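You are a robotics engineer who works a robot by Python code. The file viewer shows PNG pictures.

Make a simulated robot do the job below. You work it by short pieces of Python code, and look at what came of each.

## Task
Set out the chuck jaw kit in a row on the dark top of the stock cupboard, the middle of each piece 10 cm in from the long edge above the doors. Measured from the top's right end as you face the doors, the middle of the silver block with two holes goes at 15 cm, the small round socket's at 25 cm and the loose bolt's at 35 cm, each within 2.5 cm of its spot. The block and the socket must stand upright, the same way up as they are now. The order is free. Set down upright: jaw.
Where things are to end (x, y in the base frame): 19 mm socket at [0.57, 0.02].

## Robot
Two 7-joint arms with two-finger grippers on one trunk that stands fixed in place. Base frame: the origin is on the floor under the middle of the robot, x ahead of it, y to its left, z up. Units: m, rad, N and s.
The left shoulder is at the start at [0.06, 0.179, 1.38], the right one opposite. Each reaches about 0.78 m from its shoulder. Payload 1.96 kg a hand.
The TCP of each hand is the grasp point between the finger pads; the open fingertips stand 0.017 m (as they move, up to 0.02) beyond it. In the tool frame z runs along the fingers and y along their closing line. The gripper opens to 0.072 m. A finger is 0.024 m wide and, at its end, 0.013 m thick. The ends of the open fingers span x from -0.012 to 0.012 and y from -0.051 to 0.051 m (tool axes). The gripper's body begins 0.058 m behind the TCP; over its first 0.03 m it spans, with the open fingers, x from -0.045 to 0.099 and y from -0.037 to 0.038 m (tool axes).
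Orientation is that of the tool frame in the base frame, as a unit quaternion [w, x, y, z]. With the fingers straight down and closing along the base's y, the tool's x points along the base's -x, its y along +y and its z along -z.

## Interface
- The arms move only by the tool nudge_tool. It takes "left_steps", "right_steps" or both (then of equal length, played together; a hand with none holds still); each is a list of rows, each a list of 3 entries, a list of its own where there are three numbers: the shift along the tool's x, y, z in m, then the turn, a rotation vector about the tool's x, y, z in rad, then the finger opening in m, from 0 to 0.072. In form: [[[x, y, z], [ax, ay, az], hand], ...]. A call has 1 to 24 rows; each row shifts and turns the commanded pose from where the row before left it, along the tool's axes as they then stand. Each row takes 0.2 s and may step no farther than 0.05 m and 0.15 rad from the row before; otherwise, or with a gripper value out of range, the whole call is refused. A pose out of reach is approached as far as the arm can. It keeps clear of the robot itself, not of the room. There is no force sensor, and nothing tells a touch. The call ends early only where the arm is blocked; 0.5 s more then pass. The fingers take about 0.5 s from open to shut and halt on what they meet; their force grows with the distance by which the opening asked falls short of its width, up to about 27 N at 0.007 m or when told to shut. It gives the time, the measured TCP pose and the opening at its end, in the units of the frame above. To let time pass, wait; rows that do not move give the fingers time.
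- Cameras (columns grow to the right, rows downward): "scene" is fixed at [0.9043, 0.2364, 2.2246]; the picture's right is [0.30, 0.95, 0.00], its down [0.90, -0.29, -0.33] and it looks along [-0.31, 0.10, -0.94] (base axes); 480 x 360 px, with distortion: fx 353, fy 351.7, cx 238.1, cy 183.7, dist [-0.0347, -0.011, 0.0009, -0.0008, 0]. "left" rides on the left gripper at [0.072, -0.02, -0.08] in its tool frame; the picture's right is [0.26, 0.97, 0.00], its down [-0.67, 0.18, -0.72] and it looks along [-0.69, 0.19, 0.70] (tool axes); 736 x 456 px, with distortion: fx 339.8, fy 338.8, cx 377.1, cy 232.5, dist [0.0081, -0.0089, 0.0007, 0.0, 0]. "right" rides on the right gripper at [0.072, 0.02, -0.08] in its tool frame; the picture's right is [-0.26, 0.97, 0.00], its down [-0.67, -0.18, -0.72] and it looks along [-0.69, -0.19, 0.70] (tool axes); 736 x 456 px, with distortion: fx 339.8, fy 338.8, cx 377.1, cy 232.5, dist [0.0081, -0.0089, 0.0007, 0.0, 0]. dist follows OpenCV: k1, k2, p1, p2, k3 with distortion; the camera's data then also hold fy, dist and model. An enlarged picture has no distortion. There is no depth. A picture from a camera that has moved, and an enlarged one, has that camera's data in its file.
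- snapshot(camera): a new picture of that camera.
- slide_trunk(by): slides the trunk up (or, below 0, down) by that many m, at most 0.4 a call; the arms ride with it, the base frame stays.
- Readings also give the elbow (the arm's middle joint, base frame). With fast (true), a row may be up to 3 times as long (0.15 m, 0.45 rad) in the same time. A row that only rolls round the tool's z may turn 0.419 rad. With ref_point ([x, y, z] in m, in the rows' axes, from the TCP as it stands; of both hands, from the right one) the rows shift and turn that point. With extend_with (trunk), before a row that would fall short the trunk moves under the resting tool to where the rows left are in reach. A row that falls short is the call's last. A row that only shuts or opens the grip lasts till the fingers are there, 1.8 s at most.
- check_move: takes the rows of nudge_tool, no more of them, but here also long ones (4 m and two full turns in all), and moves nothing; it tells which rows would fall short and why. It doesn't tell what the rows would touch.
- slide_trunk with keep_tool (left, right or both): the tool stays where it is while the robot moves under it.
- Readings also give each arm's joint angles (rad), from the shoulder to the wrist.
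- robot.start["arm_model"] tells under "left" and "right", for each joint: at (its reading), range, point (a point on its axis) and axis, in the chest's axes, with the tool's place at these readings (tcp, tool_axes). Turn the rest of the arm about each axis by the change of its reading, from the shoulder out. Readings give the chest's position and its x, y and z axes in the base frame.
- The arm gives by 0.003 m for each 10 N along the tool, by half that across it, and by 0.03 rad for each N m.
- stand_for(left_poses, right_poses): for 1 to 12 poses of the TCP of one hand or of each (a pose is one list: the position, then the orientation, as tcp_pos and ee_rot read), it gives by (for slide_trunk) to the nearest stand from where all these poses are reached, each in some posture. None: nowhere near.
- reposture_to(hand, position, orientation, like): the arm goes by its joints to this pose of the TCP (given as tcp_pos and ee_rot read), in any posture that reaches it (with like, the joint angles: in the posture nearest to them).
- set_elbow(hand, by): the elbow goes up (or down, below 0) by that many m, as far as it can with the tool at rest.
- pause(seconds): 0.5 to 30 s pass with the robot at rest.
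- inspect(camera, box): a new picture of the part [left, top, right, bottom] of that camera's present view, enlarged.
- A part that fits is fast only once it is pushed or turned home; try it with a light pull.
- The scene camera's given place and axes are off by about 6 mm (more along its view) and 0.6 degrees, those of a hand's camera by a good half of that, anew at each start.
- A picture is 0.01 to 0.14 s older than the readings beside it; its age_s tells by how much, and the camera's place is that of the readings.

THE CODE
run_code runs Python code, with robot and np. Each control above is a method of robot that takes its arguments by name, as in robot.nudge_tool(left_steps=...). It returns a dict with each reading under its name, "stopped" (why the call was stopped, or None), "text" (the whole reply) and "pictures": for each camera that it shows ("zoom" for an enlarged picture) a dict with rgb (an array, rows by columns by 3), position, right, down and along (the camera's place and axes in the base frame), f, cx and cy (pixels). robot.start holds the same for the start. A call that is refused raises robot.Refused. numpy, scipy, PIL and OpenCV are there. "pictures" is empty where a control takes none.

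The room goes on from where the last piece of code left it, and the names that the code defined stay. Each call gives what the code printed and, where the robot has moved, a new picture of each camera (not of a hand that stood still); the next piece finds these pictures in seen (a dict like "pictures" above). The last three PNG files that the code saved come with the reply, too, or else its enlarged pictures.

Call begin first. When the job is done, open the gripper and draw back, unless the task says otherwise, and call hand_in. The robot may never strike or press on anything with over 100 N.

Request:
begin()

```text
The code runs in /workdir/runs/start0.
t: 0.0
left_tcp_pos: [0.422, 0.329, 1.2481]
left_ee_rot: [0.0, 0.0, 1.0, 0.0]
left_opening: 0.0719
left_joint angles: [0.417, 0.38, 0.028, 1.913, -0.014, 0.848, -0.382]
left_elbow: [0.1798, 0.2331, 1.6178]
right_tcp_pos: [0.3362, -0.0566, 1.3091]
right_ee_rot: [-0.001, 0.0, 1.0, -0.001]
right_opening: 0.0719
right_joint angles: [-0.035, -0.042, 0.374, 2.229, 0.019, 0.951, 0.396]
right_elbow: [0.0819, -0.1662, 1.6509]
trunk travel left (down, up): [-0.925, 0.065]
chest position: [0.0018, 0.0011, 1.3789]
chest axes: [[1.0, 0.0, -0.0013], [0.0, 1.0, -0.0007], [0.0013, 0.0007, 1.0]]
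at 0 s; pictures: scene, right, left
```

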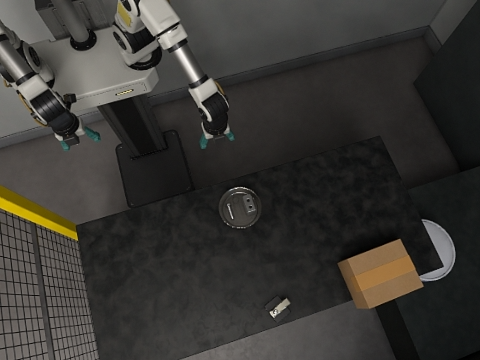

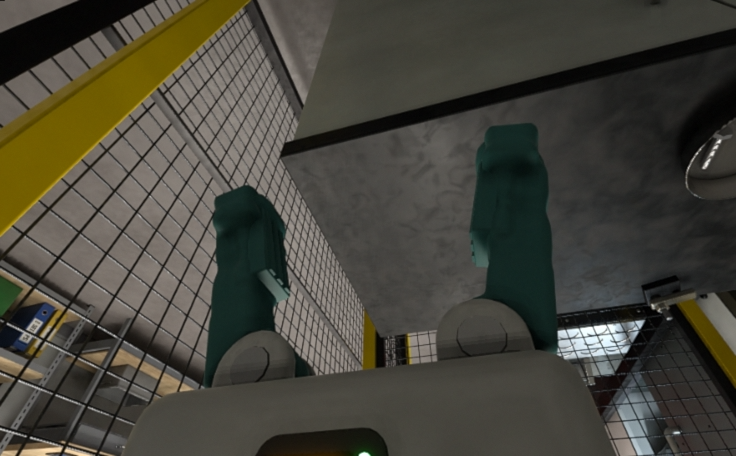

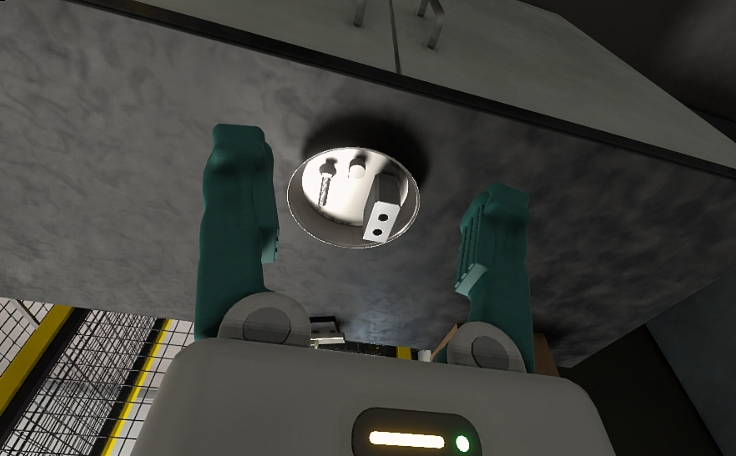

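```python
print(robot.start.keys())
for k,p in robot.start['pictures'].items():
    print(k,{a:b for a,b in p.items() if a!='rgb'})
print(robot.start['arm_model'])
r=robot.inspect(camera='scene',box=[200,170,280,245])
r2=robot.inspect(camera='left',box=[270,130,440,260])
print(r['text'])
```

```text
dict_keys(['stopped', 'text', 't', 'left_tcp_pos', 'left_ee_rot', 'left_opening', 'left_joint angles', 'left_elbow', 'right_tcp_pos', 'right_ee_rot', 'right_opening', 'right_joint angles', 'right_elbow', 'trunk travel left (down, up)', 'chest position', 'chest axes', 'pictures', 'arm_model'])
scene {'position': array([0.9043, 0.2364, 2.2246]), 'right': array([0.3024, 0.9532, 0.    ]), 'down': array([ 0.8998, -0.2855, -0.33  ]), 'along': array([-0.3146,  0.0998, -0.944 ]), 'f': 353.0, 'cx': 238.1, 'cy': 183.7, 'fy': 351.7, 'dist': array([-0.0347, -0.011 ,  0.0009, -0.0008,  0.    ]), 'model': 'radial', 'age_s': 0.02}
right {'position': array([ 0.2637, -0.0372,  1.388 ]), 'right': array([ 2.605e-01,  9.654e-01, -1.000e-04]), 'down': array([ 0.6749, -0.182 ,  0.7151]), 'along': array([ 0.6904, -0.1863, -0.6989]), 'f': 339.8, 'cx': 377.1, 'cy': 232.5, 'fy': 338.8, 'dist': array([ 0.0081, -0.0089,  0.0007,  0.    ,  0.    ]), 'model': 'radial', 'age_s': 0.023}
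left {'position': array([0.3499, 0.3095, 1.3279]), 'right': array([-2.626e-01,  9.649e-01, -9.000e-04]), 'down': array([0.6756, 0.1845, 0.7138]), 'along': array([ 0.6889,  0.1869, -0.7004]), 'f': 339.8, 'cx': 377.1, 'cy': 232.5, 'fy': 338.8, 'dist': array([ 0.0081, -0.0089,  0.0007,  0.    ,  0.    ]), 'model': 'radial', 'age_s': 0.025}
{'left': {'at': [0.41731, 0.38066, 0.02775, 1.9134, -0.01344, 0.84753, -0.38275], 'range': [[-2.25147, 2.25147], [-0.31416, 2.70526], [-2.56563, 2.56563], [0.03491, 2.56563], [-2.86234, 2.86234], [-2.00713, 0.95993], [-3.00197, 3.00197]], 'point': [[0.0583, 0.1777, -0.0994], [0.0582, 0.1776, 0.0006], [0.0856, 0.1897, 0.0758], [0.1793, 0.2302, 0.2386], [0.27, 0.2672, 0.1983], [0.4183, 0.3269, 0.0577], [0.4184, 0.327, -0.0123]], 'axis': [[-0.0013, -0.0007, 1.0], [-0.4053, 0.9142, 0.0001], [-0.3384, -0.1499, -0.929], [-0.3817, 0.9242, -0.0102], [-0.6965, -0.2804, 0.6605], [-0.3734, 0.9277, 0.0], [-0.0016, -0.0006, 1.0]], 'slides': [False, False, False, False, False, False, False], 'tcp': [0.4186, 0.3271, -0.1303], 'tool_axes': [[-1.0, 0.0, -0.0016], [0.0, 1.0, 0.0006], [0.0016, 0.0006, -1.0]]}, 'right': {'at': [-0.03438, -0.04102, 0.3728, 2.22809, 0.01885, 0.9512, 0.39532], 'range': [[-2.25147, 2.25147], [-0.31416, 2.70526], [-2.56563, 2.56563], [0.03491, 2.56563], [-2.86234, 2.86234], [-2.00713, 0.95993], [-3.00197, 3.00197]], 'point': [[0.0583, -0.1794, -0.0997], [0.0582, -0.1795, 0.0003], [0.0548, -0.1797, 0.0813], [0.0785, -0.1664, 0.2714], [0.172, -0.1265, 0.2416], [0.3322, -0.0595, 0.1183], [0.3323, -0.0594, 0.0483]], 'axis': [[0.0013, 0.0007, -1.0], [-0.0344, 0.9994, 0.0006], [-0.0423, -0.0021, 0.9991], [-0.3957, 0.9183, -0.0148], [0.7521, 0.3148, -0.579], [-0.3857, 0.9226, 0.0005], [0.0017, 0.0013, -1.0]], 'slides': [False, False, False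, False, False, False, False], 'tcp': [0.3325, -0.0593, -0.0697], 'tool_axes': [[-1.0, -0.0007, -0.0017], [-0.0007, 1.0, 0.0013], [0.0017, 0.0013, -1.0]]}}
4.76 times; it has an f, cx and cy of its own
at 0 s; pictures: 002_zoom.png, 003_zoom.png
```

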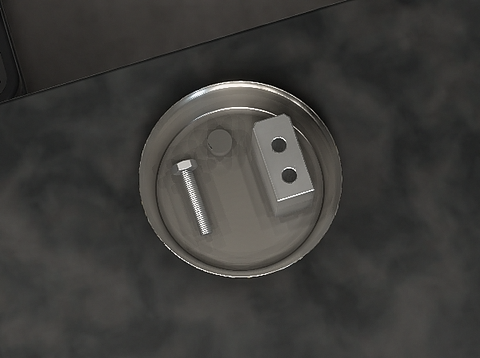

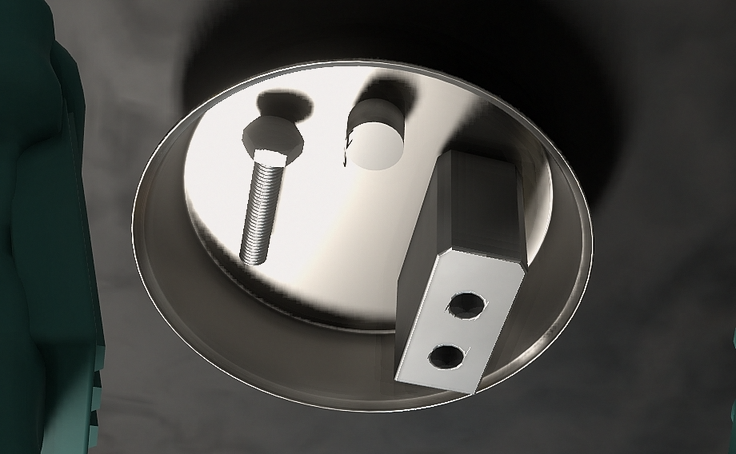

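```python
import cv2
from PIL import Image
from scipy.spatial.transform import Rotation as Rot
def ray(p,u,v):
    fx=p['f']; fy=p.get('fy',fx)
    if 'dist' in p and p['dist'] is not None:
        K=np.array([[fx,0,p['cx']],[0,fy,p['cy']],[0,0,1.]])
        x,y=cv2.undistortPoints(np.array([[[u,v]]],float),K,np.array(p['dist'],float))[0,0]
    else:
        x,y=(u-p['cx'])/fx,(v-p['cy'])/fy
    d=np.array(p['right'])*x+np.array(p['down'])*y+np.array(p['along'])
    return np.array(p['position'],float),d/np.linalg.norm(d)
def onz(p,u,v,z):
    o,d=ray(p,u,v); return o+d*(z-o[2])/d[2]
def tri(*rs):
    A=np.zeros((3,3));b=np.zeros(3)
    for o,d in rs:
        M=np.eye(3)-np.outer(d,d);A+=M;b+=M@o
    X=np.linalg.solve(A,b)
    return X,[float(np.linalg.norm(np.cross(X-o,d))) for o,d in rs]
def proj(p,X):
    v=np.array(X)-p['position']
    c=np.array([v@p['right'],v@p['down'],v@p['along']])
    fx=p['f']; fy=p.get('fy',fx)
    K=np.array([[fx,0,p['cx']],[0,fy,p['cy']],[0,0,1.]])
    dist=np.array(p['dist'],float) if p.get('dist') is not None else np.zeros(5)
    return cv2.projectPoints(c[None],np.zeros(3),np.zeros(3),K,dist)[0][0,0]
np.set_printoptions(precision=4,suppress=True)
S0=robot.start['pictures']
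zs=r['pictures']['zoom']; zl=r2['pictures']['zoom']
print({a:b for a,b in zs.items() if a!='rgb'})
print('corner',tri(ray(S0['scene'],77,225),ray(S0['right'],281,156)))
print('hole1',tri(ray(zs,278.5,144.5),ray(zl,466,305)))
print('hole2',tri(ray(zs,289.5,175),ray(zl,446,356)))
print('socket top',tri(ray(zs,219,141),ray(zl,376,146)))
print('bolt tip',tri(ray(zs,206,233),ray(zl,253,262)))
print('bolt head',tri(ray(zs,184,165),ray(zl,271,152)))
Image.fromarray(S0['scene']['rgb']).resize((1440,1080),Image.LANCZOS).save('s.png')
```

```text
{'position': array([0.9043, 0.2364, 2.2246]), 'right': array([0.3024, 0.9532, 0.    ]), 'down': array([ 0.8998, -0.2855, -0.33  ]), 'along': array([-0.3146,  0.0998, -0.944 ]), 'f': 1679.0, 'cx': 230.7, 'cy': 65.3, 'age_s': 0.02}
corner (array([ 0.4723, -0.2257,  1.0016]), [0.0006829996529219976, 0.0006829996529220279])
hole1 (array([0.5851, 0.3767, 1.0644]), [0.003146424409161786, 0.0031464244091617814])
hole2 (array([0.6089, 0.3771, 1.0634]), [0.0029840719820733827, 0.0029840719820733393])
socket top (array([0.5599, 0.3406, 1.0295]), [0.004101375309056384, 0.004101375309056447])
bolt tip (array([0.6223, 0.3113, 1.0222]), [0.004447428498200748, 0.004447428498200763])
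bolt head (array([0.5701, 0.3102, 1.0297]), [0.003988458771077291, 0.0039884587710771885])
at 0 s; pictures: s.png
```

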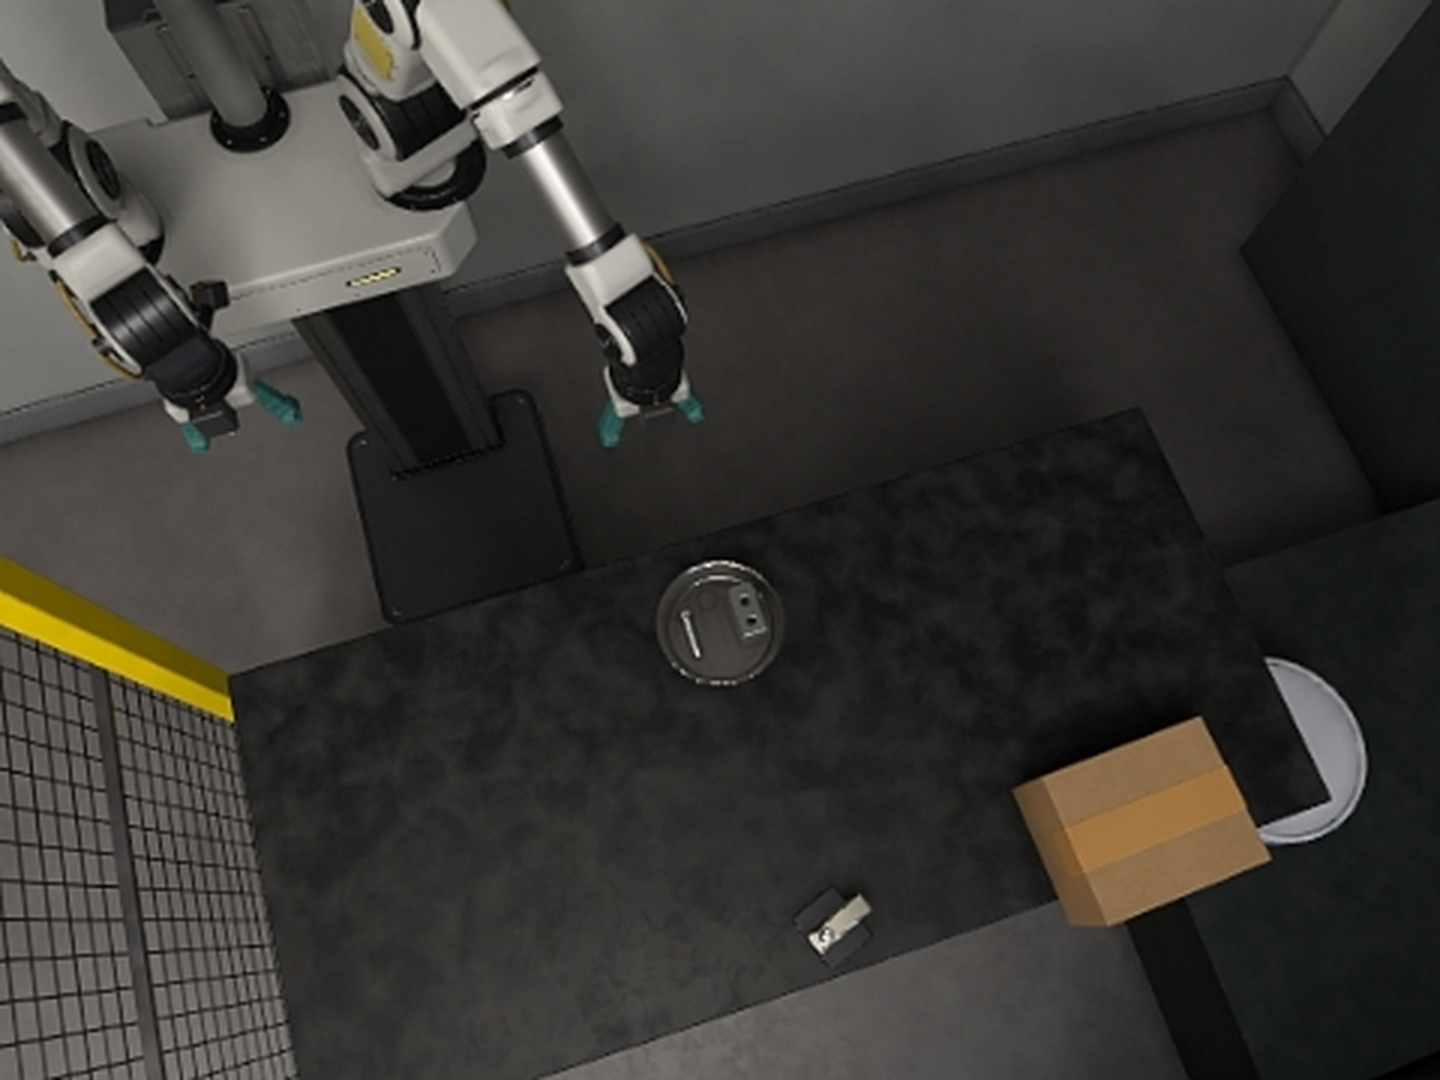

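```python
state={'r':robot.start}
def q2R(q): return Rot.from_quat([q[1],q[2],q[3],q[0]])
def R2q(R):
    q=R.as_quat(); return [q[3],q[0],q[1],q[2]]
def pose(h):
    r=state['r']; return np.array(r[h+'_tcp_pos']),q2R(r[h+'_ee_rot'])
grip={'left':0.072,'right':0.072}
DOWN=q2R([0,0,1,0])
def ori(yaw=0,pitch=0,roll=0):
    # degrees; yaw about base z, pitch about tool y, roll about tool x
    return Rot.from_euler('z',yaw,degrees=True)*DOWN*Rot.from_euler('y',pitch,degrees=True)*Rot.from_euler('x',roll,degrees=True)
def rows_to(p0,R0,p1,R1,g,step=0.03,astep=0.1):
    p1=np.array(p1,float)
    rv=(R0.inv()*R1).as_rotvec()
    n=max(1,int(np.ceil(np.linalg.norm(p1-p0)/step)),int(np.ceil(np.linalg.norm(rv)/astep)))
    rows=[];R=R0
    for i in range(n):
        rows.append([R.inv().apply((p1-p0)/n).tolist(),(rv/n).tolist(),float(g)])
        R=R*Rot.from_rotvec(rv/n)
    return rows
def show(r,h):
    R=q2R(r[h+'_ee_rot'])
    print(h,'t',r['t'],'pos',np.array(r[h+'_tcp_pos']),'rot',np.array(r[h+'_ee_rot']),'open',r[h+'_opening'],'stopped',r['stopped'],'J',r[h+'_joint angles'])
def move(h,p,R=None,g=None,step=0.03,astep=0.1,quiet=False):
    p0,R0=pose(h)
    if R is None: R=R0
    if g is not None: grip[h]=g
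    rows=rows_to(p0,R0,p,R,grip[h],step,astep)
    for i in range(0,len(rows),24):
        r=robot.nudge_tool(**{h+'_steps':rows[i:i+24]})
        state['r']=r
        if r['stopped']: print(r['text']); break
    if not quiet: show(r,h)
    return r
def check(h,p,R):
    p0,R0=pose(h)
    return robot.check_move(**{h+'_steps':rows_to(p0,R0,p,R,grip[h],0.05,0.15)})['text']
def setgrip(h,g,n=1):
    grip[h]=g
    r=robot.nudge_tool(**{h+'_steps':[[[0,0,0],[0,0,0],g]]*n}); state['r']=r; show(r,h); return r
for nm,uv in dict(c1=(77,225.5),c2=(380,135.5),c3=(444,266.5)).items():
    print(nm,onz(S0['scene'],*uv,1.0))
print(check('left',[0.56,0.34,1.18],ori(0)))
r=move('left',[0.52,0.34,1.18],ori(0))
print(r.keys(), r['pictures'].keys())
```

```text
c1 [ 0.4734 -0.2274  1.    ]
c2 [0.4729 0.9528 1.    ]
c3 [1.     0.9514 1.    ]
left hand would fall short: row 4 (row 4: joint 6 at its end (1 is at the shoulder); short by 0.02 m and 0.0 rad; another posture of the arm reaches the last pose; with extend_with the robot looks for a place from which the rows are in reach)
left t 2.1 pos [0.5187 0.3414 1.1809] rot [ 0.     0.     1.    -0.001] open 0.0719 stopped None J [0.36, 0.812, 0.028, 1.438, -0.024, 0.894, -0.326]
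dict_keys(['stopped', 'text', 't', 'left_tcp_pos', 'left_ee_rot', 'left_opening', 'left_joint angles', 'left_elbow', 'right_tcp_pos', 'right_ee_rot', 'right_opening', 'right_joint angles', 'right_elbow', "left joints allow a turn about the tool's z of", 'trunk travel left (down, up)', 'chest position', 'chest axes', 'pictures']) dict_keys([])
at 2 s; pictures: scene, left
```

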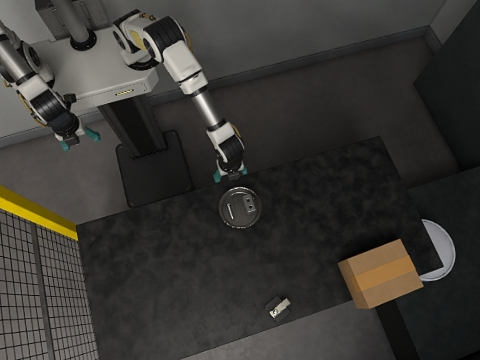

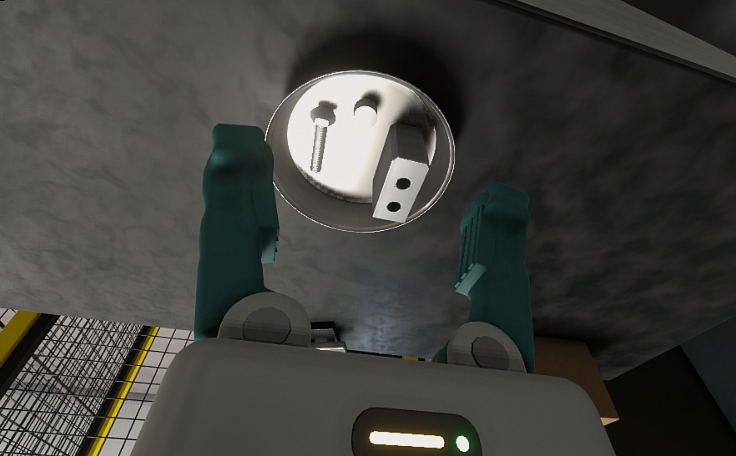

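```python
V={}
V['a']=robot.inspect(camera='left',box=[250,60,480,240])['pictures']['zoom']
V['a_full']=seen['left']
for P in [[0.6,0.378,1.04],[0.6,0.378,1.12],[0.57,-0.08,1.04],[0.57,-0.08,1.12],[0.57,0.02,1.02],[0.57,0.12,1.01]]:
    print(P,check('left',P,ori(0)))
    print('   ',robot.stand_for(left_poses=[P+[0,0,1,0]])['text'])
```

```text
[0.6, 0.378, 1.04] left hand would fall short: row 3, 4 (row 3: joint 6 at its end (1 is at the shoulder); short by 0.013 m and 0.0 rad; the last pose is in reach with the trunk moved by -0.05 m; with extend_with the robot looks for a place from which the rows are in reach)
    by: None
[0.6, 0.378, 1.12] left hand would fall short: row 2, 3 (row 2: joint 6 at its end (1 is at the shoulder); short by 0.024 m and 0.0 rad; another posture of the arm reaches the last pose; with extend_with the robot looks for a place from which the rows are in reach)
    by: None
[0.57, -0.08, 1.04] left hand would fall short: row 9 (row 9: joint 6 at its end (1 is at the shoulder); short by 0.047 m and 0.0 rad; the last pose is in reach with the trunk moved by -0.05 m; with extend_with the robot looks for a place from which the rows are in reach)
    by: None
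[0.57, -0.08, 1.12] left hand would fall short: row 8, 9 (row 8: joint 6 at its end (1 is at the shoulder); short by 0.026 m and 0.0 rad; another posture of the arm reaches the last pose; with extend_with the robot looks for a place from which the rows are in reach)
    by: None
[0.57, 0.02, 1.02] every row is in reach
    by: -0.1
[0.57, 0.12, 1.01] every row is in reach
    by: -0.2
at 2 s; pictures: scene, 007_zoom.png
```

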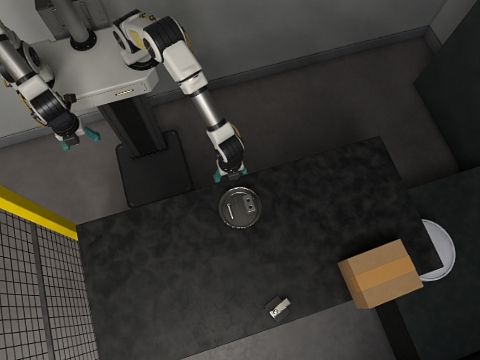

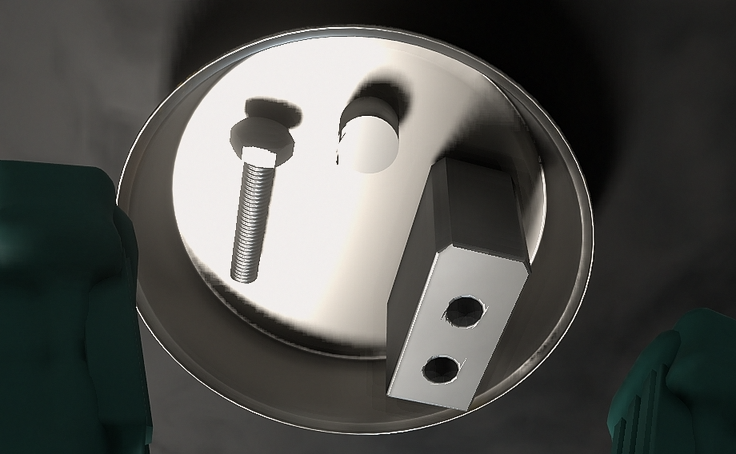

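```python
def zoom_at(h,X,half=0.09,name=None):
    p=robot.snapshot(camera=h)['pictures'][h]
    u,v=proj(p,X); d=np.linalg.norm(np.array(X)-p['position'])
    w=p['f']*half/d
    H,W=p['rgb'].shape[:2]
    wx=w*W/H
    box=[int(max(0,u-wx)),int(max(0,v-w)),int(min(W,u+wx)),int(min(H,v+w))]
    z=robot.inspect(camera=h,box=box)['pictures']['zoom']
    if name: V[name]=z; V[name+'_full']=p
    return z
TIN=np.array([0.595,0.345,1.02])
print(check('left',[0.53,0.25,1.15],ori(40)))
r=move('left',[0.53,0.25,1.15],ori(40))
zoom_at('left',TIN,name='b')
print(check('left',[0.50,0.42,1.15],ori(-55,-5)))
```

```text
every row is in reach
left t 4.5 pos [0.5306 0.2481 1.1485] rot [ 0.    -0.34   0.94   0.001] open 0.0719 stopped None J [0.059, 0.852, -0.115, 1.497, 0.117, 0.799, 0.478]
every row is in reach
at 5 s; pictures: scene, left, 024_zoom.png
```

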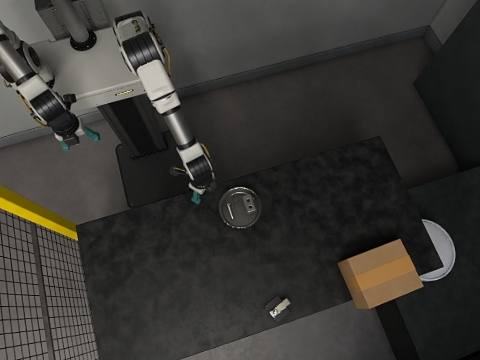

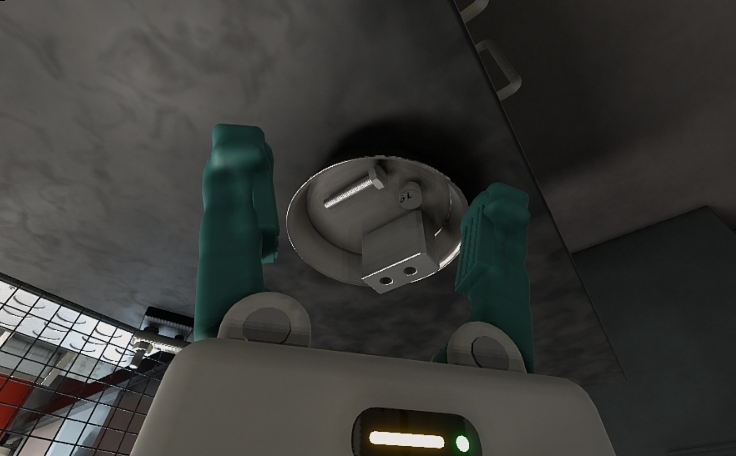

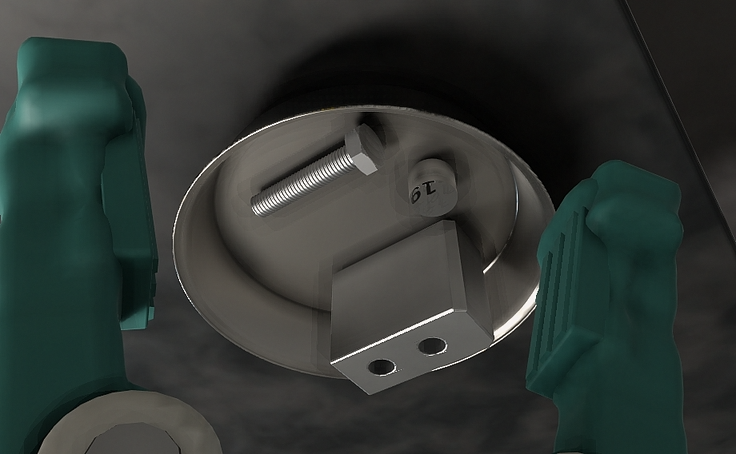

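```python
V['b2']=robot.inspect(camera='left',box=[310,150,460,300])['pictures']['zoom']
r=move('left',[0.50,0.42,1.15],ori(-50,-3))
zoom_at('left',TIN,name='c')
```

```text
left t 8.7 pos [0.4973 0.4191 1.1525] rot [ 0.023  0.42   0.907 -0.011] open 0.0719 stopped None J [0.688, 0.934, 0.25, 1.354, -0.194, 0.871, -1.283]
at 9 s; pictures: scene, left, 027_zoom.png, 030_zoom.png
```

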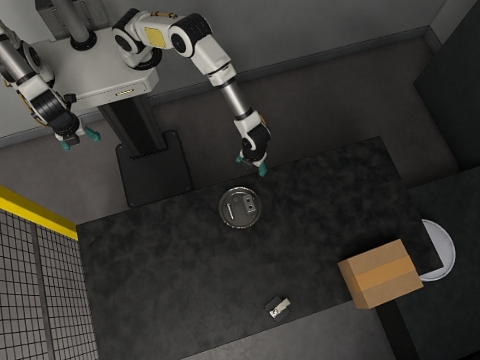

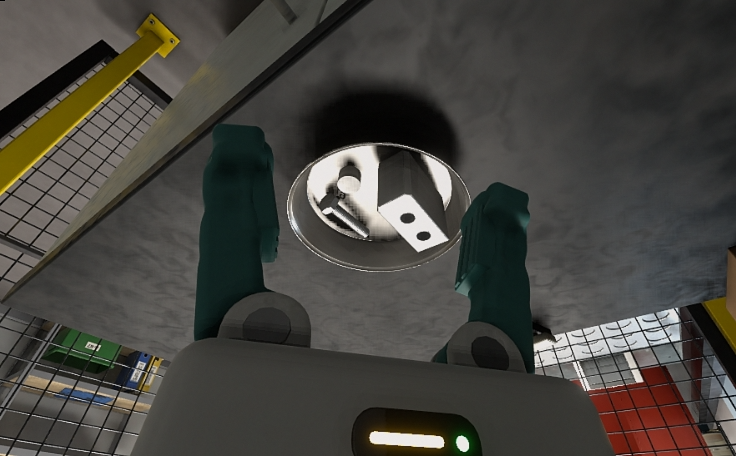

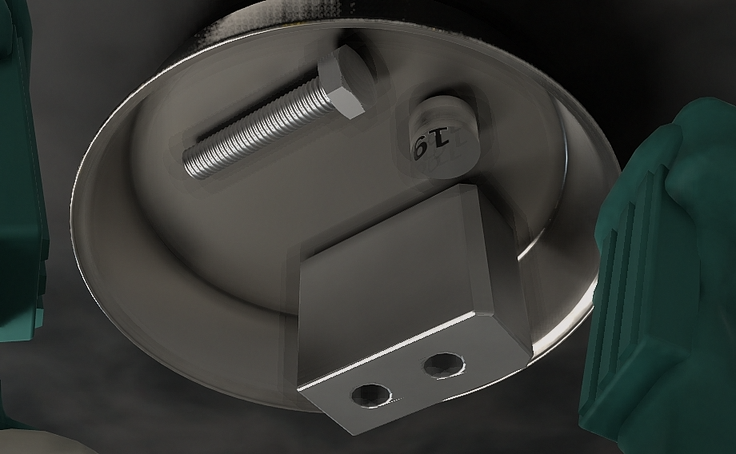

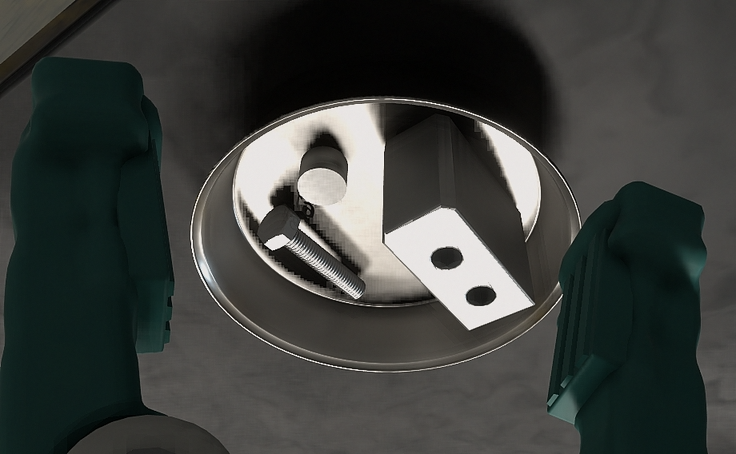

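```python
V['z']=zl
def T(**kw):
    X,e=tri(*[ray(V[k],*uv) for k,uv in kw.items()]); return X,np.round(np.array(e)*1000,1)
print('hole1',T(a=(464,312),b2=(444,365.5),c=(446,259),z=(466,305)))
print('hole2',T(a=(440,369),b2=(371,396),c=(481,296),z=(446,356)))
print('far-y',T(a=(387,396),b2=(298,388),c=(469,330),z=(395,381)))
print('far+y',T(a=(466,411),b2=(354,435),c=(535,304),z=(473,395)))
print('near-y',T(a=(438,252),b2=(475,312),c=(384,243)))
print('near+y',T(a=(530,271),c=(455,209),z=(527,268)))
print('bottom near-y',T(a=(433,166),b2=(459,184)))
print('bottom far-y',T(a=(387,304),b2=(301,261)))
print('socket top',T(a=(369,144),b2=(450,151),c=(322,187),z=(376,146)))
print('bolt tip',T(a=(243,277),b2=(190,165),c=(358,290)))
print('bolt head topface',T(a=(259,157),b2=(347,103),c=(276,242)))
from scipy.optimize import least_squares
rim={'a':[(118,200),(350,26),(594,240),(360,434),(160,108),(520,98),(180,350),(540,362)],
     'b2':[(70,215),(330,19),(160,345),(130,107),(520,62)],
     'c':[(191,240),(380,97),(385,372),(581,225),(250,133),(250,332),(520,335)]}
def fitc(d,z0):
    def f(x):
        return [np.linalg.norm(onz(V[k],u,v,x[2])[:2]-x[:2])-x[3] for k in d for u,v in d[k]]
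    s=least_squares(f,[0.595,0.345,z0,0.07]); return s.x,np.round(s.fun*1000,1)
print('rim',fitc(rim,1.04))
floor={'a':[(173,185),(350,37),(546,200),(340,356),(215,285)],'c':[(234,188),(540,190),(385,305),(280,270)],'b2':[(132,160),(567,160),(200,272)]}
print('floor',fitc(floor,1.0))
for k,pts in dict(a=[(339,144),(399,144),(369,116),(369,173)],c=[(298,187),(347,187)]).items():
    print([onz(V[k],u,v,1.025) for u,v in pts])
```

```text
hole1 (array([0.5908, 0.3808, 1.0588]), array([0.8, 0.5, 0.5, 0.9]))
hole2 (array([0.6146, 0.3809, 1.0584]), array([1. , 0.3, 0.5, 0.8]))
far-y (array([0.6301, 0.3676, 1.0579]), array([0.9, 0.9, 0.3, 0.8]))
far+y (array([0.6301, 0.3947, 1.0579]), array([1. , 0.6, 0.3, 0.6]))
near-y (array([0.5736, 0.3671, 1.0581]), array([0.4, 0.7, 0.5]))
near+y (array([0.573 , 0.3947, 1.0579]), array([0.7, 1. , 1.5]))
bottom near-y (array([0.5732, 0.3666, 1.0101]), array([0.4, 0.4]))
bottom far-y (array([0.6293, 0.3661, 1.0102]), array([0.5, 0.5]))
socket top (array([0.5648, 0.3447, 1.0232]), array([0.8, 1. , 0.8, 0.8]))
bolt tip (array([0.6289, 0.3145, 1.0135]), array([0.4, 0.2, 0.3]))
bolt head topface (array([0.5757, 0.3137, 1.0266]), array([0.4, 0.4, 0.2]))
rim (array([0.5991, 0.3492, 1.0369, 0.0726]), array([ 0.9, -0.2,  0.1,  1.7,  0.2, -2.4, -2.3, -0. ,  1.3,  1. , -4.7,
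       -1. ,  0.3, -0.1,  0.2,  1.4,  1.5,  0.3,  0.5,  1.4]))
floor (array([0.5998, 0.3499, 1.007 , 0.0615]), array([ 1.5, -2.1, -0.1,  0.1, -0.9,  0.6,  0.5,  0.1, -0.4,  0.6,  1.1,
       -1.1]))
[array([0.5667, 0.3354, 1.025 ]), array([0.5621, 0.3524, 1.025 ]), array([0.5562, 0.3419, 1.025 ]), array([0.5734, 0.3461, 1.025 ])]
[array([0.5596, 0.3383, 1.025 ]), array([0.5697, 0.3532, 1.025 ])]
at 9 s; pictures: none, as the robot has not moved
```

```python
AM=robot.start['arm_model']
def fk(h,q,chest):
    m=AM[h]; Rt=np.eye(3); t=np.zeros(3); pts=[]
    for i in range(7):
        a=np.array(m['axis'][i]);a/=np.linalg.norm(a);p=np.array(m['point'][i])
        pts.append(Rt@p+t+chest)
        Ri=Rot.from_rotvec(a*(q[i]-m['at'][i])).as_matrix()
        t=t+Rt@(p-Ri@p); Rt=Rt@Ri
    return Rt@np.array(m['tcp'])+t+chest, Rot.from_matrix(Rt@np.array(m['tool_axes']).T), pts
def ik(h,P,R,chest,q0):
    rg=np.array(AM[h]['range']); lo,hi=rg[:,0]+0.05,rg[:,1]-0.05
    def f(q):
        p,Rr,_=fk(h,q,chest)
        return np.r_[p-P,0.3*(Rr.inv()*R).as_rotvec(),0.002*(q-q0)]
    s=least_squares(f,np.clip(q0,lo+1e-3,hi-1e-3),bounds=(lo,hi))
    return s.x,np.linalg.norm(s.fun[:6])
ch=np.array(state['r']['chest position']);print(ch)
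print(fk('left',state['r']['left_joint angles'],ch)[0],state['r']['left_tcp_pos'])
q0=np.array([0.36,0.812,0.028,1.438,-0.024,0.894,-0.326])
for dz in [0.05,0,-0.05,-0.1]:
  for pit in [0,-8,-12,-16]:
    out=[]
    for P in [[0.601,0.381,1.045],[0.601,0.381,1.13],[0.57,-0.08,1.035],[0.57,-0.08,1.12],[0.6,0.314,1.025],[0.565,0.345,1.025],[0.565,0.345,1.1]]:
        q,e=ik('left',np.array(P),ori(0,pit),ch+[0,0,dz],q0); out.append('%.0f(%.2f,%.2f)'%(e*1000,q[3],q[5]))
    print(dz,pit,out)
```

```text
[0.0017 0.0013 1.3809]
[0.4973 0.419  1.1558] [0.4973, 0.4191, 1.1525]
0.05 0 ['27(0.55,0.91)', '26(0.84,0.91)', '25(0.53,0.91)', '21(0.82,0.91)', '15(0.53,0.91)', '0(0.65,0.88)', '0(0.95,0.87)']
0.05 -8 ['2(0.39,0.91)', '0(0.79,0.87)', '2(0.37,0.91)', '0(0.81,0.85)', '0(0.64,0.75)', '0(0.93,0.60)', '0(1.15,0.63)']
0.05 -12 ['0(0.60,0.74)', '0(0.92,0.74)', '0(0.59,0.74)', '0(0.93,0.73)', '0(0.79,0.60)', '0(1.02,0.48)', '0(1.23,0.52)']
0.05 -16 ['0(0.75,0.60)', '0(1.02,0.62)', '0(0.74,0.60)', '0(1.03,0.61)', '0(0.91,0.46)', '0(1.11,0.36)', '0(1.31,0.41)']
0 0 ['24(0.73,0.91)', '32(0.97,0.91)', '21(0.71,0.91)', '27(0.97,0.91)', '11(0.72,0.91)', '0(0.87,0.86)', '0(1.05,0.91)']
0 -8 ['0(0.68,0.86)', '1(0.89,0.91)', '0(0.70,0.84)', '0(0.91,0.89)', '0(0.87,0.72)', '0(1.09,0.61)', '0(1.24,0.68)']
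0 -12 ['0(0.82,0.72)', '0(1.00,0.79)', '0(0.83,0.71)', '0(1.02,0.77)', '0(0.98,0.59)', '0(1.18,0.50)', '0(1.32,0.57)']
0 -16 ['0(0.94,0.60)', '0(1.10,0.68)', '0(0.94,0.59)', '0(1.11,0.67)', '0(1.08,0.47)', '0(1.25,0.39)', '0(1.39,0.47)']
-0.05 0 ['27(0.88,0.91)', '41(1.09,0.91)', '23(0.87,0.91)', '36(1.09,0.91)', '12(0.89,0.91)', '0(1.00,0.89)', '10(1.18,0.91)']
-0.05 -8 ['0(0.82,0.88)', '10(1.02,0.91)', '0(0.85,0.86)', '6(1.02,0.91)', '0(1.00,0.75)', '0(1.20,0.65)', '0(1.28,0.76)']
-0.05 -12 ['0(0.95,0.75)', '0(1.03,0.87)', '0(0.96,0.74)', '0(1.06,0.85)', '0(1.10,0.63)', '0(1.28,0.54)', '0(1.36,0.65)']
-0.05 -16 ['0(1.05,0.63)', '0(1.13,0.75)', '0(1.06,0.63)', '0(1.15,0.74)', '0(1.19,0.51)', '0(1.35,0.43)', '0(1.44,0.55)']
-0.1 0 ['34(1.01,0.91)', '55(1.18,0.91)', '29(1.01,0.91)', '49(1.19,0.91)', '19(1.03,0.91)', '5(1.12,0.91)', '24(1.29,0.91)']
-0.1 -8 ['3(0.93,0.91)', '23(1.12,0.91)', '0(0.93,0.91)', '19(1.13,0.91)', '0(1.08,0.81)', '0(1.26,0.72)', '0(1.30,0.85)']
-0.1 -12 ['0(1.01,0.81)', '7(1.09,0.91)', '0(1.04,0.79)', '4(1.10,0.91)', '0(1.18,0.69)', '0(1.34,0.61)', '0(1.38,0.75)']
-0.1 -16 ['0(1.11,0.70)', '0(1.13,0.85)', '0(1.13,0.69)', '0(1.15,0.84)', '0(1.26,0.57)', '0(1.42,0.50)', '0(1.45,0.64)']
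at 9 s; pictures: none, as the robot has not moved
```

```python
def ortho(p,xr,yr,z,res=0.001):
    xs=np.arange(xr[0],xr[1],res); ys=np.arange(yr[0],yr[1],res)
    X,Y=np.meshgrid(xs[::-1],ys[::-1],indexing='ij')
    P=np.stack([X,Y,np.full_like(X,z)],-1)-p['position']
    c=np.stack([P@p['right'],P@p['down'],P@p['along']],-1)
    x=c[...,0]/c[...,2];y=c[...,1]/c[...,2]
    if p.get('dist') is not None:
        k1,k2,p1,p2,k3=p['dist'];r2=x*x+y*y;f=1+k1*r2+k2*r2*r2
        x,y=x*f+2*p1*x*y+p2*(r2+2*x*x),y*f+p1*(r2+2*y*y)+2*p2*x*y
    u=p['f']*x+p['cx'];v=p.get('fy',p['f'])*y+p['cy']
    return cv2.remap(p['rgb'],u.astype(np.float32),v.astype(np.float32),cv2.INTER_CUBIC)
def hp(im):
    g=np.log(im.astype(np.float32).mean(-1)+5); return cv2.GaussianBlur(g,(0,0),1.5)-cv2.GaussianBlur(g,(0,0),8)
print('post foot',onz(V['c_full'],160,35,0))
for (ka,kb,xr,yr) in [('a_full','b_full',(0.50,0.62),(0.10,0.20)),('a_full','c_full',(0.52,0.66),(0.48,0.54))]:
    res=[]
    for z in np.arange(0.99,1.02,0.002):
        A=hp(ortho(V[ka],xr,yr,z));B=hp(ortho(V[kb],xr,yr,z))
        res.append((round(z,3),round(float(np.corrcoef(A.ravel(),B.ravel())[0,1]),2)))
    print(res)
ims=[ortho(V[k],(0.42,0.75),(0.05,0.6),1.003) for k in ['a_full','b_full','c_full']]
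Image.fromarray(np.clip(np.vstack(ims).astype(float)*2,0,255).astype(np.uint8)).save('o.png')
```

```text
post foot [ 0.3517 -0.3762  0.    ]
[(np.float64(0.99), -0.02), (np.float64(0.992), -0.02), (np.float64(0.994), -0.02), (np.float64(0.996), -0.02), (np.float64(0.998), -0.02), (np.float64(1.0), -0.02), (np.float64(1.002), -0.02), (np.float64(1.004), -0.02), (np.float64(1.006), -0.02), (np.float64(1.008), -0.02), (np.float64(1.01), -0.02), (np.float64(1.012), -0.02), (np.float64(1.014), -0.02), (np.float64(1.016), -0.02), (np.float64(1.018), -0.02), (np.float64(1.02), -0.02)]
[(np.float64(0.99), -0.05), (np.float64(0.992), -0.04), (np.float64(0.994), -0.03), (np.float64(0.996), -0.03), (np.float64(0.998), -0.02), (np.float64(1.0), -0.02), (np.float64(1.002), -0.01), (np.float64(1.004), 0.01), (np.float64(1.006), 0.02), (np.float64(1.008), 0.04), (np.float64(1.01), 0.06), (np.float64(1.012), 0.07), (np.float64(1.014), 0.08), (np.float64(1.016), 0.08), (np.float64(1.018), 0.07), (np.float64(1.02), 0.05)]
at 9 s; pictures: o.png
```

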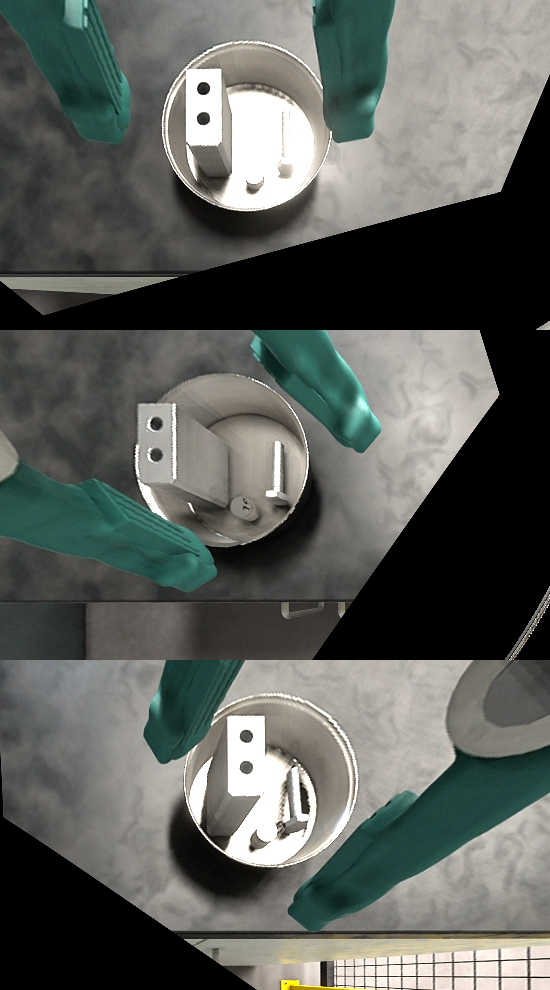

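```python
V['z_full']=S0['left']
def hscan(ka,kb,xr,yr,zs=np.arange(0.985,1.02,0.002)):
    res=[]
    for z in zs:
        A=hp(ortho(V[ka],xr,yr,z));B=hp(ortho(V[kb],xr,yr,z))
        res.append(float(np.corrcoef(A[5:-5,5:-5].ravel(),B[5:-5,5:-5].ravel())[0,1]))
    i=int(np.argmax(res));print(ka,kb,'best z %.3f corr %.2f'%(zs[i],res[i]),np.round(res,2))
hscan('a_full','c_full',(0.68,0.75),(0.08,0.19)) if 0 else None
hscan('a_full','c_full',(0.51,0.56),(0.08,0.2))
hscan('a_full','c_full',(0.50,0.60),(0.48,0.58))
hscan('a_full','b_full',(0.62,0.75),(0.13,0.20))
hscan('b_full','c_full',(0.69,0.75),(0.48,0.58))
hscan('b_full','c_full',(0.53,0.60),(0.2,0.26))
hscan('a_full','z_full',(0.58,0.70),(0.08,0.13))
hscan('a_full','b_full',(0.72,0.85),(0.31,0.40))
```

```text
a_full c_full best z 1.019 corr 0.08 [-0.39 -0.41 -0.43 -0.44 -0.44 -0.44 -0.43 -0.41 -0.38 -0.34 -0.3  -0.24
 -0.19 -0.13 -0.08 -0.02  0.03  0.08]
a_full c_full best z 1.019 corr 0.16 [-0.16 -0.15 -0.13 -0.11 -0.1  -0.08 -0.06 -0.03 -0.01  0.01  0.02  0.04
  0.06  0.08  0.1   0.13  0.15  0.16]
a_full b_full best z 0.997 corr 0.30 [0.08 0.12 0.17 0.22 0.26 0.29 0.3  0.29 0.23 0.16 0.1  0.06 0.03 0.02
 0.01 0.01 0.02 0.05]
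b_full c_full best z 0.993 corr 0.60 [ 0.17  0.27  0.41  0.55  0.6   0.54  0.39  0.21  0.08  0.02  0.04  0.04
 -0.04 -0.18 -0.28 -0.32 -0.32 -0.3 ]
b_full c_full best z 1.007 corr 0.03 [-0.02 -0.03 -0.03 -0.03 -0.03 -0.02 -0.02 -0.02 -0.01  0.01  0.02  0.03
  0.03  0.02  0.01  0.01  0.01  0.02]
a_full z_full best z 0.991 corr 0.63 [ 0.54  0.57  0.6   0.63  0.61  0.49  0.38  0.29  0.23  0.19  0.15  0.11
  0.04 -0.04 -0.1  -0.1  -0.07 -0.02]
a_full b_full best z 1.015 corr 0.10 [ 0.02 -0.   -0.04 -0.03 -0.    0.   -0.01 -0.03 -0.06 -0.06 -0.06 -0.04
 -0.    0.05  0.09  0.1   0.1   0.09]
at 9 s; pictures: none, as the robot has not moved
```

```python
print(check('right',[0.33,-0.19,1.25],ori(25)))
r=move('right',[0.33,-0.19,1.25],ori(25))
V['r1']=robot.snapshot(camera='right')['pictures']['right']
print(check('left',[0.49,0.10,1.16],ori(0)))
r=move('left',[0.49,0.10,1.16],ori(0))
V['d']=robot.snapshot(camera='left')['pictures']['left']
r=move('left',[0.49,0.02,1.16],ori(0))
V['e']=robot.snapshot(camera='left')['pictures']['left']
ims=[ortho(V[k],(0.42,0.80),(-0.3,0.3),0.995) for k in ['d','e','r1']]
Image.fromarray(np.clip(np.vstack(ims).astype(float)*2,0,255).astype(np.uint8)).save('o.png')
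```

```text
every row is in reach
right t 10.4 pos [ 0.3291 -0.1917  1.2491] rot [ 0.001 -0.217  0.976  0.002] open 0.0719 stopped None J [0.168, 0.005, 0.112, 2.417, 0.005, 0.719, -0.497]
every row is in reach
left t 13.3 pos [0.4908 0.0992 1.1581] rot [-0.001  0.001  1.    -0.001] open 0.0719 stopped None J [-0.15, 0.721, 0.038, 1.702, -0.037, 0.721, 0.204]
left t 15.1 pos [0.4896 0.0231 1.1611] rot [0.003 0.001 1.    0.002] open 0.0719 stopped None J [-0.323, 0.768, 0.038, 1.606, -0.047, 0.763, 0.38]
at 15 s; pictures: scene, right, left, o.png
```

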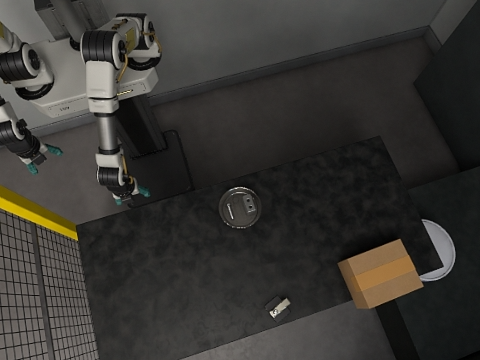

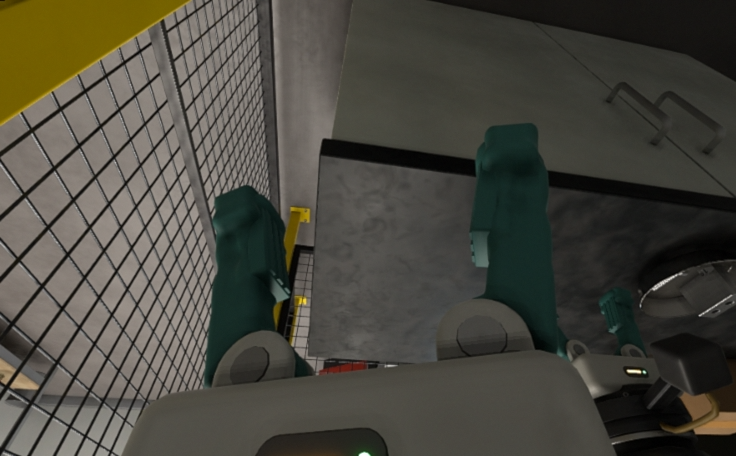

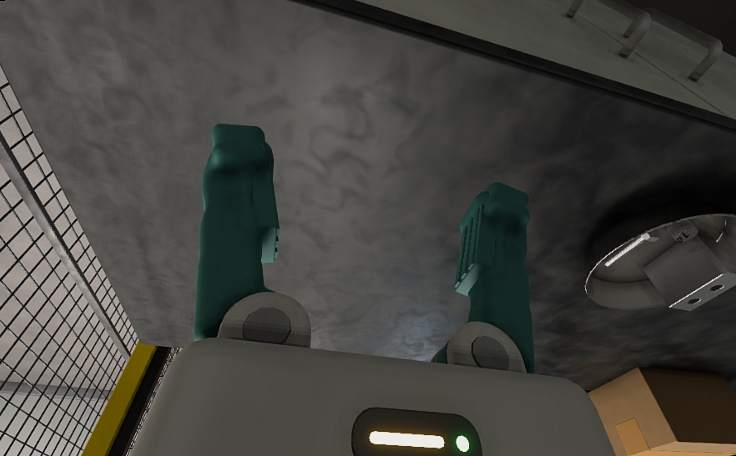

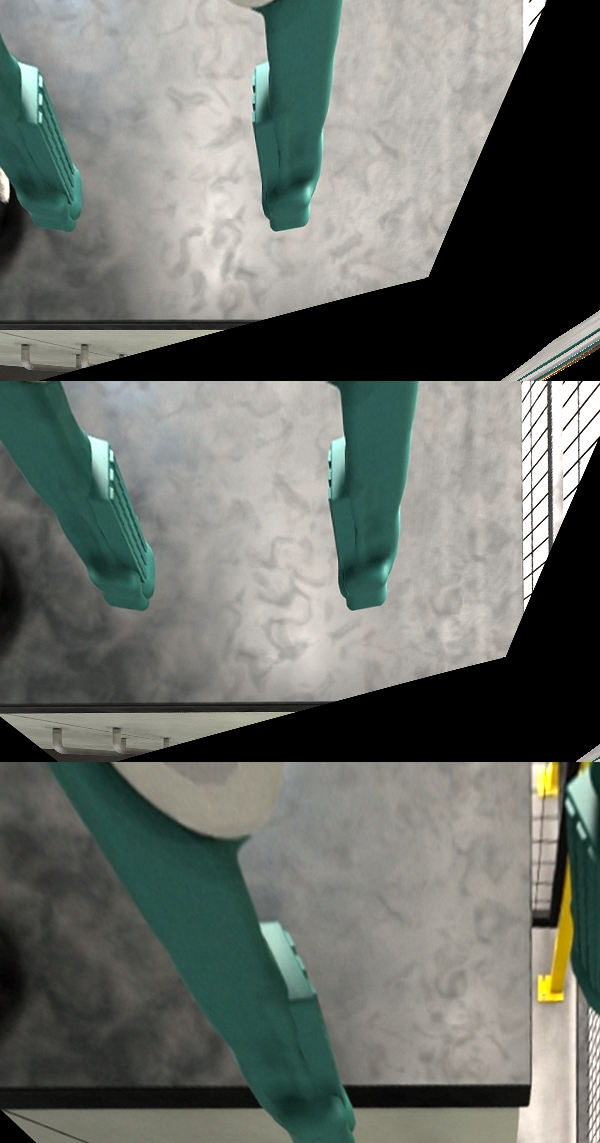

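```python
hscan('d','e',(0.49,0.56),(-0.08,0.16))
hscan('d','e',(0.58,0.75),(0.055,0.13))
hscan('d','e',(0.57,0.72),(-0.2,-0.11))
# texture matches between left views
def fmask(p):
    im=p['rgb']; m=np.zeros(im.shape[:2],np.uint8)
    cv2.fillPoly(m,[np.array([(205,115),(275,115),(290,290),(320,340),(430,350),(452,280),(455,200),(490,175),(540,185),(545,370),(600,390),(620,456),(120,456),(185,335)])],255)
    q=dict(p); q['rgb']=np.dstack([255-m]*3); return q
def matches(ka,kb,z=0.995,xr=(0.485,0.85),yr=(-0.215,0.65),w=24,s=8,th=0.7):
    A=hp(ortho(V[ka],xr,yr,z));B=hp(ortho(V[kb],xr,yr,z))
    MA=ortho(fmask(V[ka]),xr,yr,z)[...,0]>250;MB=ortho(fmask(V[kb]),xr,yr,z)[...,0]>250
    xs=np.arange(xr[0],xr[1],0.001)[::-1]; ys=np.arange(yr[0],yr[1],0.001)[::-1]
    out=[]
    for i in range(w+s,A.shape[0]-w-s,24):
        for j in range(w+s,A.shape[1]-w-s,24):
            if np.hypot(xs[i]-0.62,ys[j]-0.35)<0.15: continue
            if not(MA[i-w-s:i+w+s,j-w-s:j+w+s].all() and MB[i-w-s:i+w+s,j-w-s:j+w+s].all()): continue
            c=cv2.matchTemplate(B[i-w-s:i+w+s,j-w-s:j+w+s],A[i-w:i+w,j-w:j+w],cv2.TM_CCOEFF_NORMED)
            a,b=np.unravel_index(c.argmax(),c.shape)
            if c.max()<th or min(a,b)==0 or max(a,b)==2*s: continue
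            da=0.5*(c[a-1,b]-c[a+1,b])/(c[a-1,b]-2*c[a,b]+c[a+1,b]); db=0.5*(c[a,b-1]-c[a,b+1])/(c[a,b-1]-2*c[a,b]+c[a,b+1])
            PA=np.array([xs[i],ys[j],z]);PB=PA-0.001*np.array([a+da-s,b+db-s,0])
            out.append((ka,proj(V[ka],PA),kb,proj(V[kb],PB)))
    return out
keys=['z_full','a_full','b_full','c_full','d','e'];M=[]
for i,ka in enumerate(keys):
    for kb in keys[i+1:]:
        m=matches(ka,kb);M+=m
        if m:
            zz=[tri(ray(V[a],*ua),ray(V[b],*ub)) for a,ua,b,ub in m]
            print(ka,kb,len(m),np.median([t[0][2] for t in zz]).round(4),np.std([t[0][2] for t in zz]).round(4),np.median([t[1][0] for t in zz]).round(4))
```

```text
d e best z 0.999 corr 0.06 [-0.03 -0.01  0.01  0.03  0.04  0.05  0.06  0.06  0.06  0.06  0.05  0.04
  0.03  0.02  0.01  0.    0.   -0.  ]
d e best z 0.995 corr 0.35 [0.28 0.3  0.32 0.34 0.35 0.35 0.35 0.34 0.33 0.32 0.29 0.25 0.22 0.18
 0.15 0.12 0.1  0.07]
d e best z 1.011 corr 0.04 [-0.06 -0.05 -0.03 -0.02 -0.02 -0.03 -0.04 -0.04 -0.04 -0.02  0.    0.02
  0.04  0.04  0.04  0.03  0.02  0.01]
z_full a_full 32 0.9929 0.0352 0.0001
z_full c_full 2 0.9931 0.0001 0.0001
z_full d 20 0.9906 0.0008 0.0002
z_full e 35 0.9919 0.0005 0.0007
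a_full d 15 0.9903 0.0006 0.0004
a_full e 11 0.992 0.0003 0.0007
b_full c_full 11 0.9941 0.0007 0.0006
b_full d 8 0.9817 0.0013 0.0001
b_full e 3 0.9866 0.0002 0.0009
c_full d 13 0.9915 0.0007 0.0002
c_full e 8 0.9923 0.0003 0.0002
d e 37 1.0079 0.0062 0.0006
at 15 s; pictures: none, as the robot has not moved
```

```python
def corr(p,x):
    Rc=np.array([p['right'],p['down'],p['along']]).T
    q=dict(p); R2=Rc@Rot.from_rotvec(x[3:6]).as_matrix()
    q['position']=p['position']+Rc@x[:3]; q['right'],q['down'],q['along']=R2.T
    return q
PT={'hole1':dict(a=(464,312),b2=(444,365.5),c=(446,259),z=(466,305)),
'hole2':dict(a=(440,369),b2=(371,396),c=(481,296),z=(446,356)),
'far-y':dict(a=(387,396),b2=(298,388),c=(469,330),z=(395,381)),
'far+y':dict(a=(466,411),b2=(354,435),c=(535,304),z=(473,395)),
'near-y':dict(a=(438,252),b2=(475,312),c=(384,243)),
'bnear':dict(a=(433,166),b2=(459,184)),
'bfar':dict(a=(387,304),b2=(301,261)),
'sock':dict(a=(369,144),b2=(450,151),c=(322,187),z=(376,146)),
'btip':dict(a=(243,277),b2=(190,165),c=(358,290)),
'bhead':dict(a=(259,157),b2=(347,103),c=(276,242))}
M2=[m for m in M if (m[0],m[2])!=('d','e')]
def res(x):
    C={k:corr(V[k],x) for k in keys+['a','b2','c','z']}
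    out=[]
    for a,ua,b,ub in M2:
        out+=list((onz(C[a],*ua,x[6])-onz(C[b],*ub,x[6]))[:2]/0.002)
    for n,d in PT.items():
        rs=[ray(C[k],*uv) for k,uv in d.items()];X,_=tri(*rs)
        for o,dd in rs: out+=list(np.cross(X-o,dd)/0.0004)
    out+=list(x[:3]/0.002)+list(x[3:6]/0.004)
    return np.array(out)
s=least_squares(res,[0,0,0,0,0,0,0.992],loss='soft_l1',x_scale=0.001)
XL=s.x;print(XL,np.sqrt(np.diag(np.linalg.inv(s.jac.T@s.jac))))
def TC(**kw):
    X,e=tri(*[ray(corr(V[k],XL),*uv) for k,uv in kw.items()]); return X,np.round(np.array(e)*1000,1)
for n,d in PT.items(): print(n,*TC(**d))
ims=[ortho(corr(V[k],XL),(0.42,0.80),(-0.3,0.3),XL[6]) for k in ['d','e']]
for im in ims:
    g=im.astype(float).mean(-1)
    col=g[300:340,130:220].mean(1); print('front',0.80-(300+np.argmin(np.diff(col))+0.5+1)*0.001)
    row=g[5:40,500:540].mean(0); print('end',0.3-(500+np.argmax(np.abs(np.diff(row)))+0.5+1)*0.001)
```

```text
[-0.0001 -0.003  -0.0016 -0.0042 -0.0012  0.0046  0.9911] [0.0004 0.0024 0.0022 0.0008 0.001  0.0005 0.0032]
hole1 [0.5908 0.3806 1.0564] [0.7 0.1 0.3 0.5]
hole2 [0.6148 0.3807 1.0561] [1.  0.4 0.4 0.5]
far-y [0.6305 0.3671 1.0556] [0.7 0.5 0.2 0.7]
far+y [0.6306 0.3946 1.0557] [0.9 0.4 0.3 0.4]
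near-y [0.5733 0.3669 1.0557] [0.4 0.2 0.4]
bnear [0.5729 0.3665 1.0074] [0. 0.]
bfar [0.6296 0.3658 1.0075] [0. 0.]
sock [0.5643 0.3443 1.0205] [0.7 0.6 0.6 0.6]
btip [0.6289 0.3136 1.0107] [0.2 0.3 0.2]
bhead [0.5751 0.313  1.0237] [0.3 0.2 0.2]
front 0.47850000000000004
end -0.22949999999999998
front 0.47750000000000004
end -0.2355
at 15 s; pictures: none, as the robot has not moved
```

```python
ZT=0.992
RB=ori(0,-12)
print(check('left',[0.598,0.381,1.11],RB))
r=move('left',[0.598,0.381,1.11],RB,g=0.046)
r=move('left',[0.601,0.381,1.088],RB,step=0.01)
V['f']=robot.inspect(camera='left',box=[250,90,500,290])['pictures']['zoom']
```

```text
every row is in reach
left t 18.8 pos [0.5985 0.3788 1.1081] rot [ 0.103 -0.002  0.995 -0.003] open 0.0461 stopped None J [0.438, 1.183, 0.103, 1.025, -0.016, 0.744, -0.393]
left t 19.7 pos [0.6014 0.3819 1.0881] rot [0.104 0.002 0.995 0.001] open 0.0461 stopped None J [0.436, 1.248, 0.101, 0.969, -0.021, 0.731, -0.403]
at 20 s; pictures: scene, left, 044_zoom.png
```

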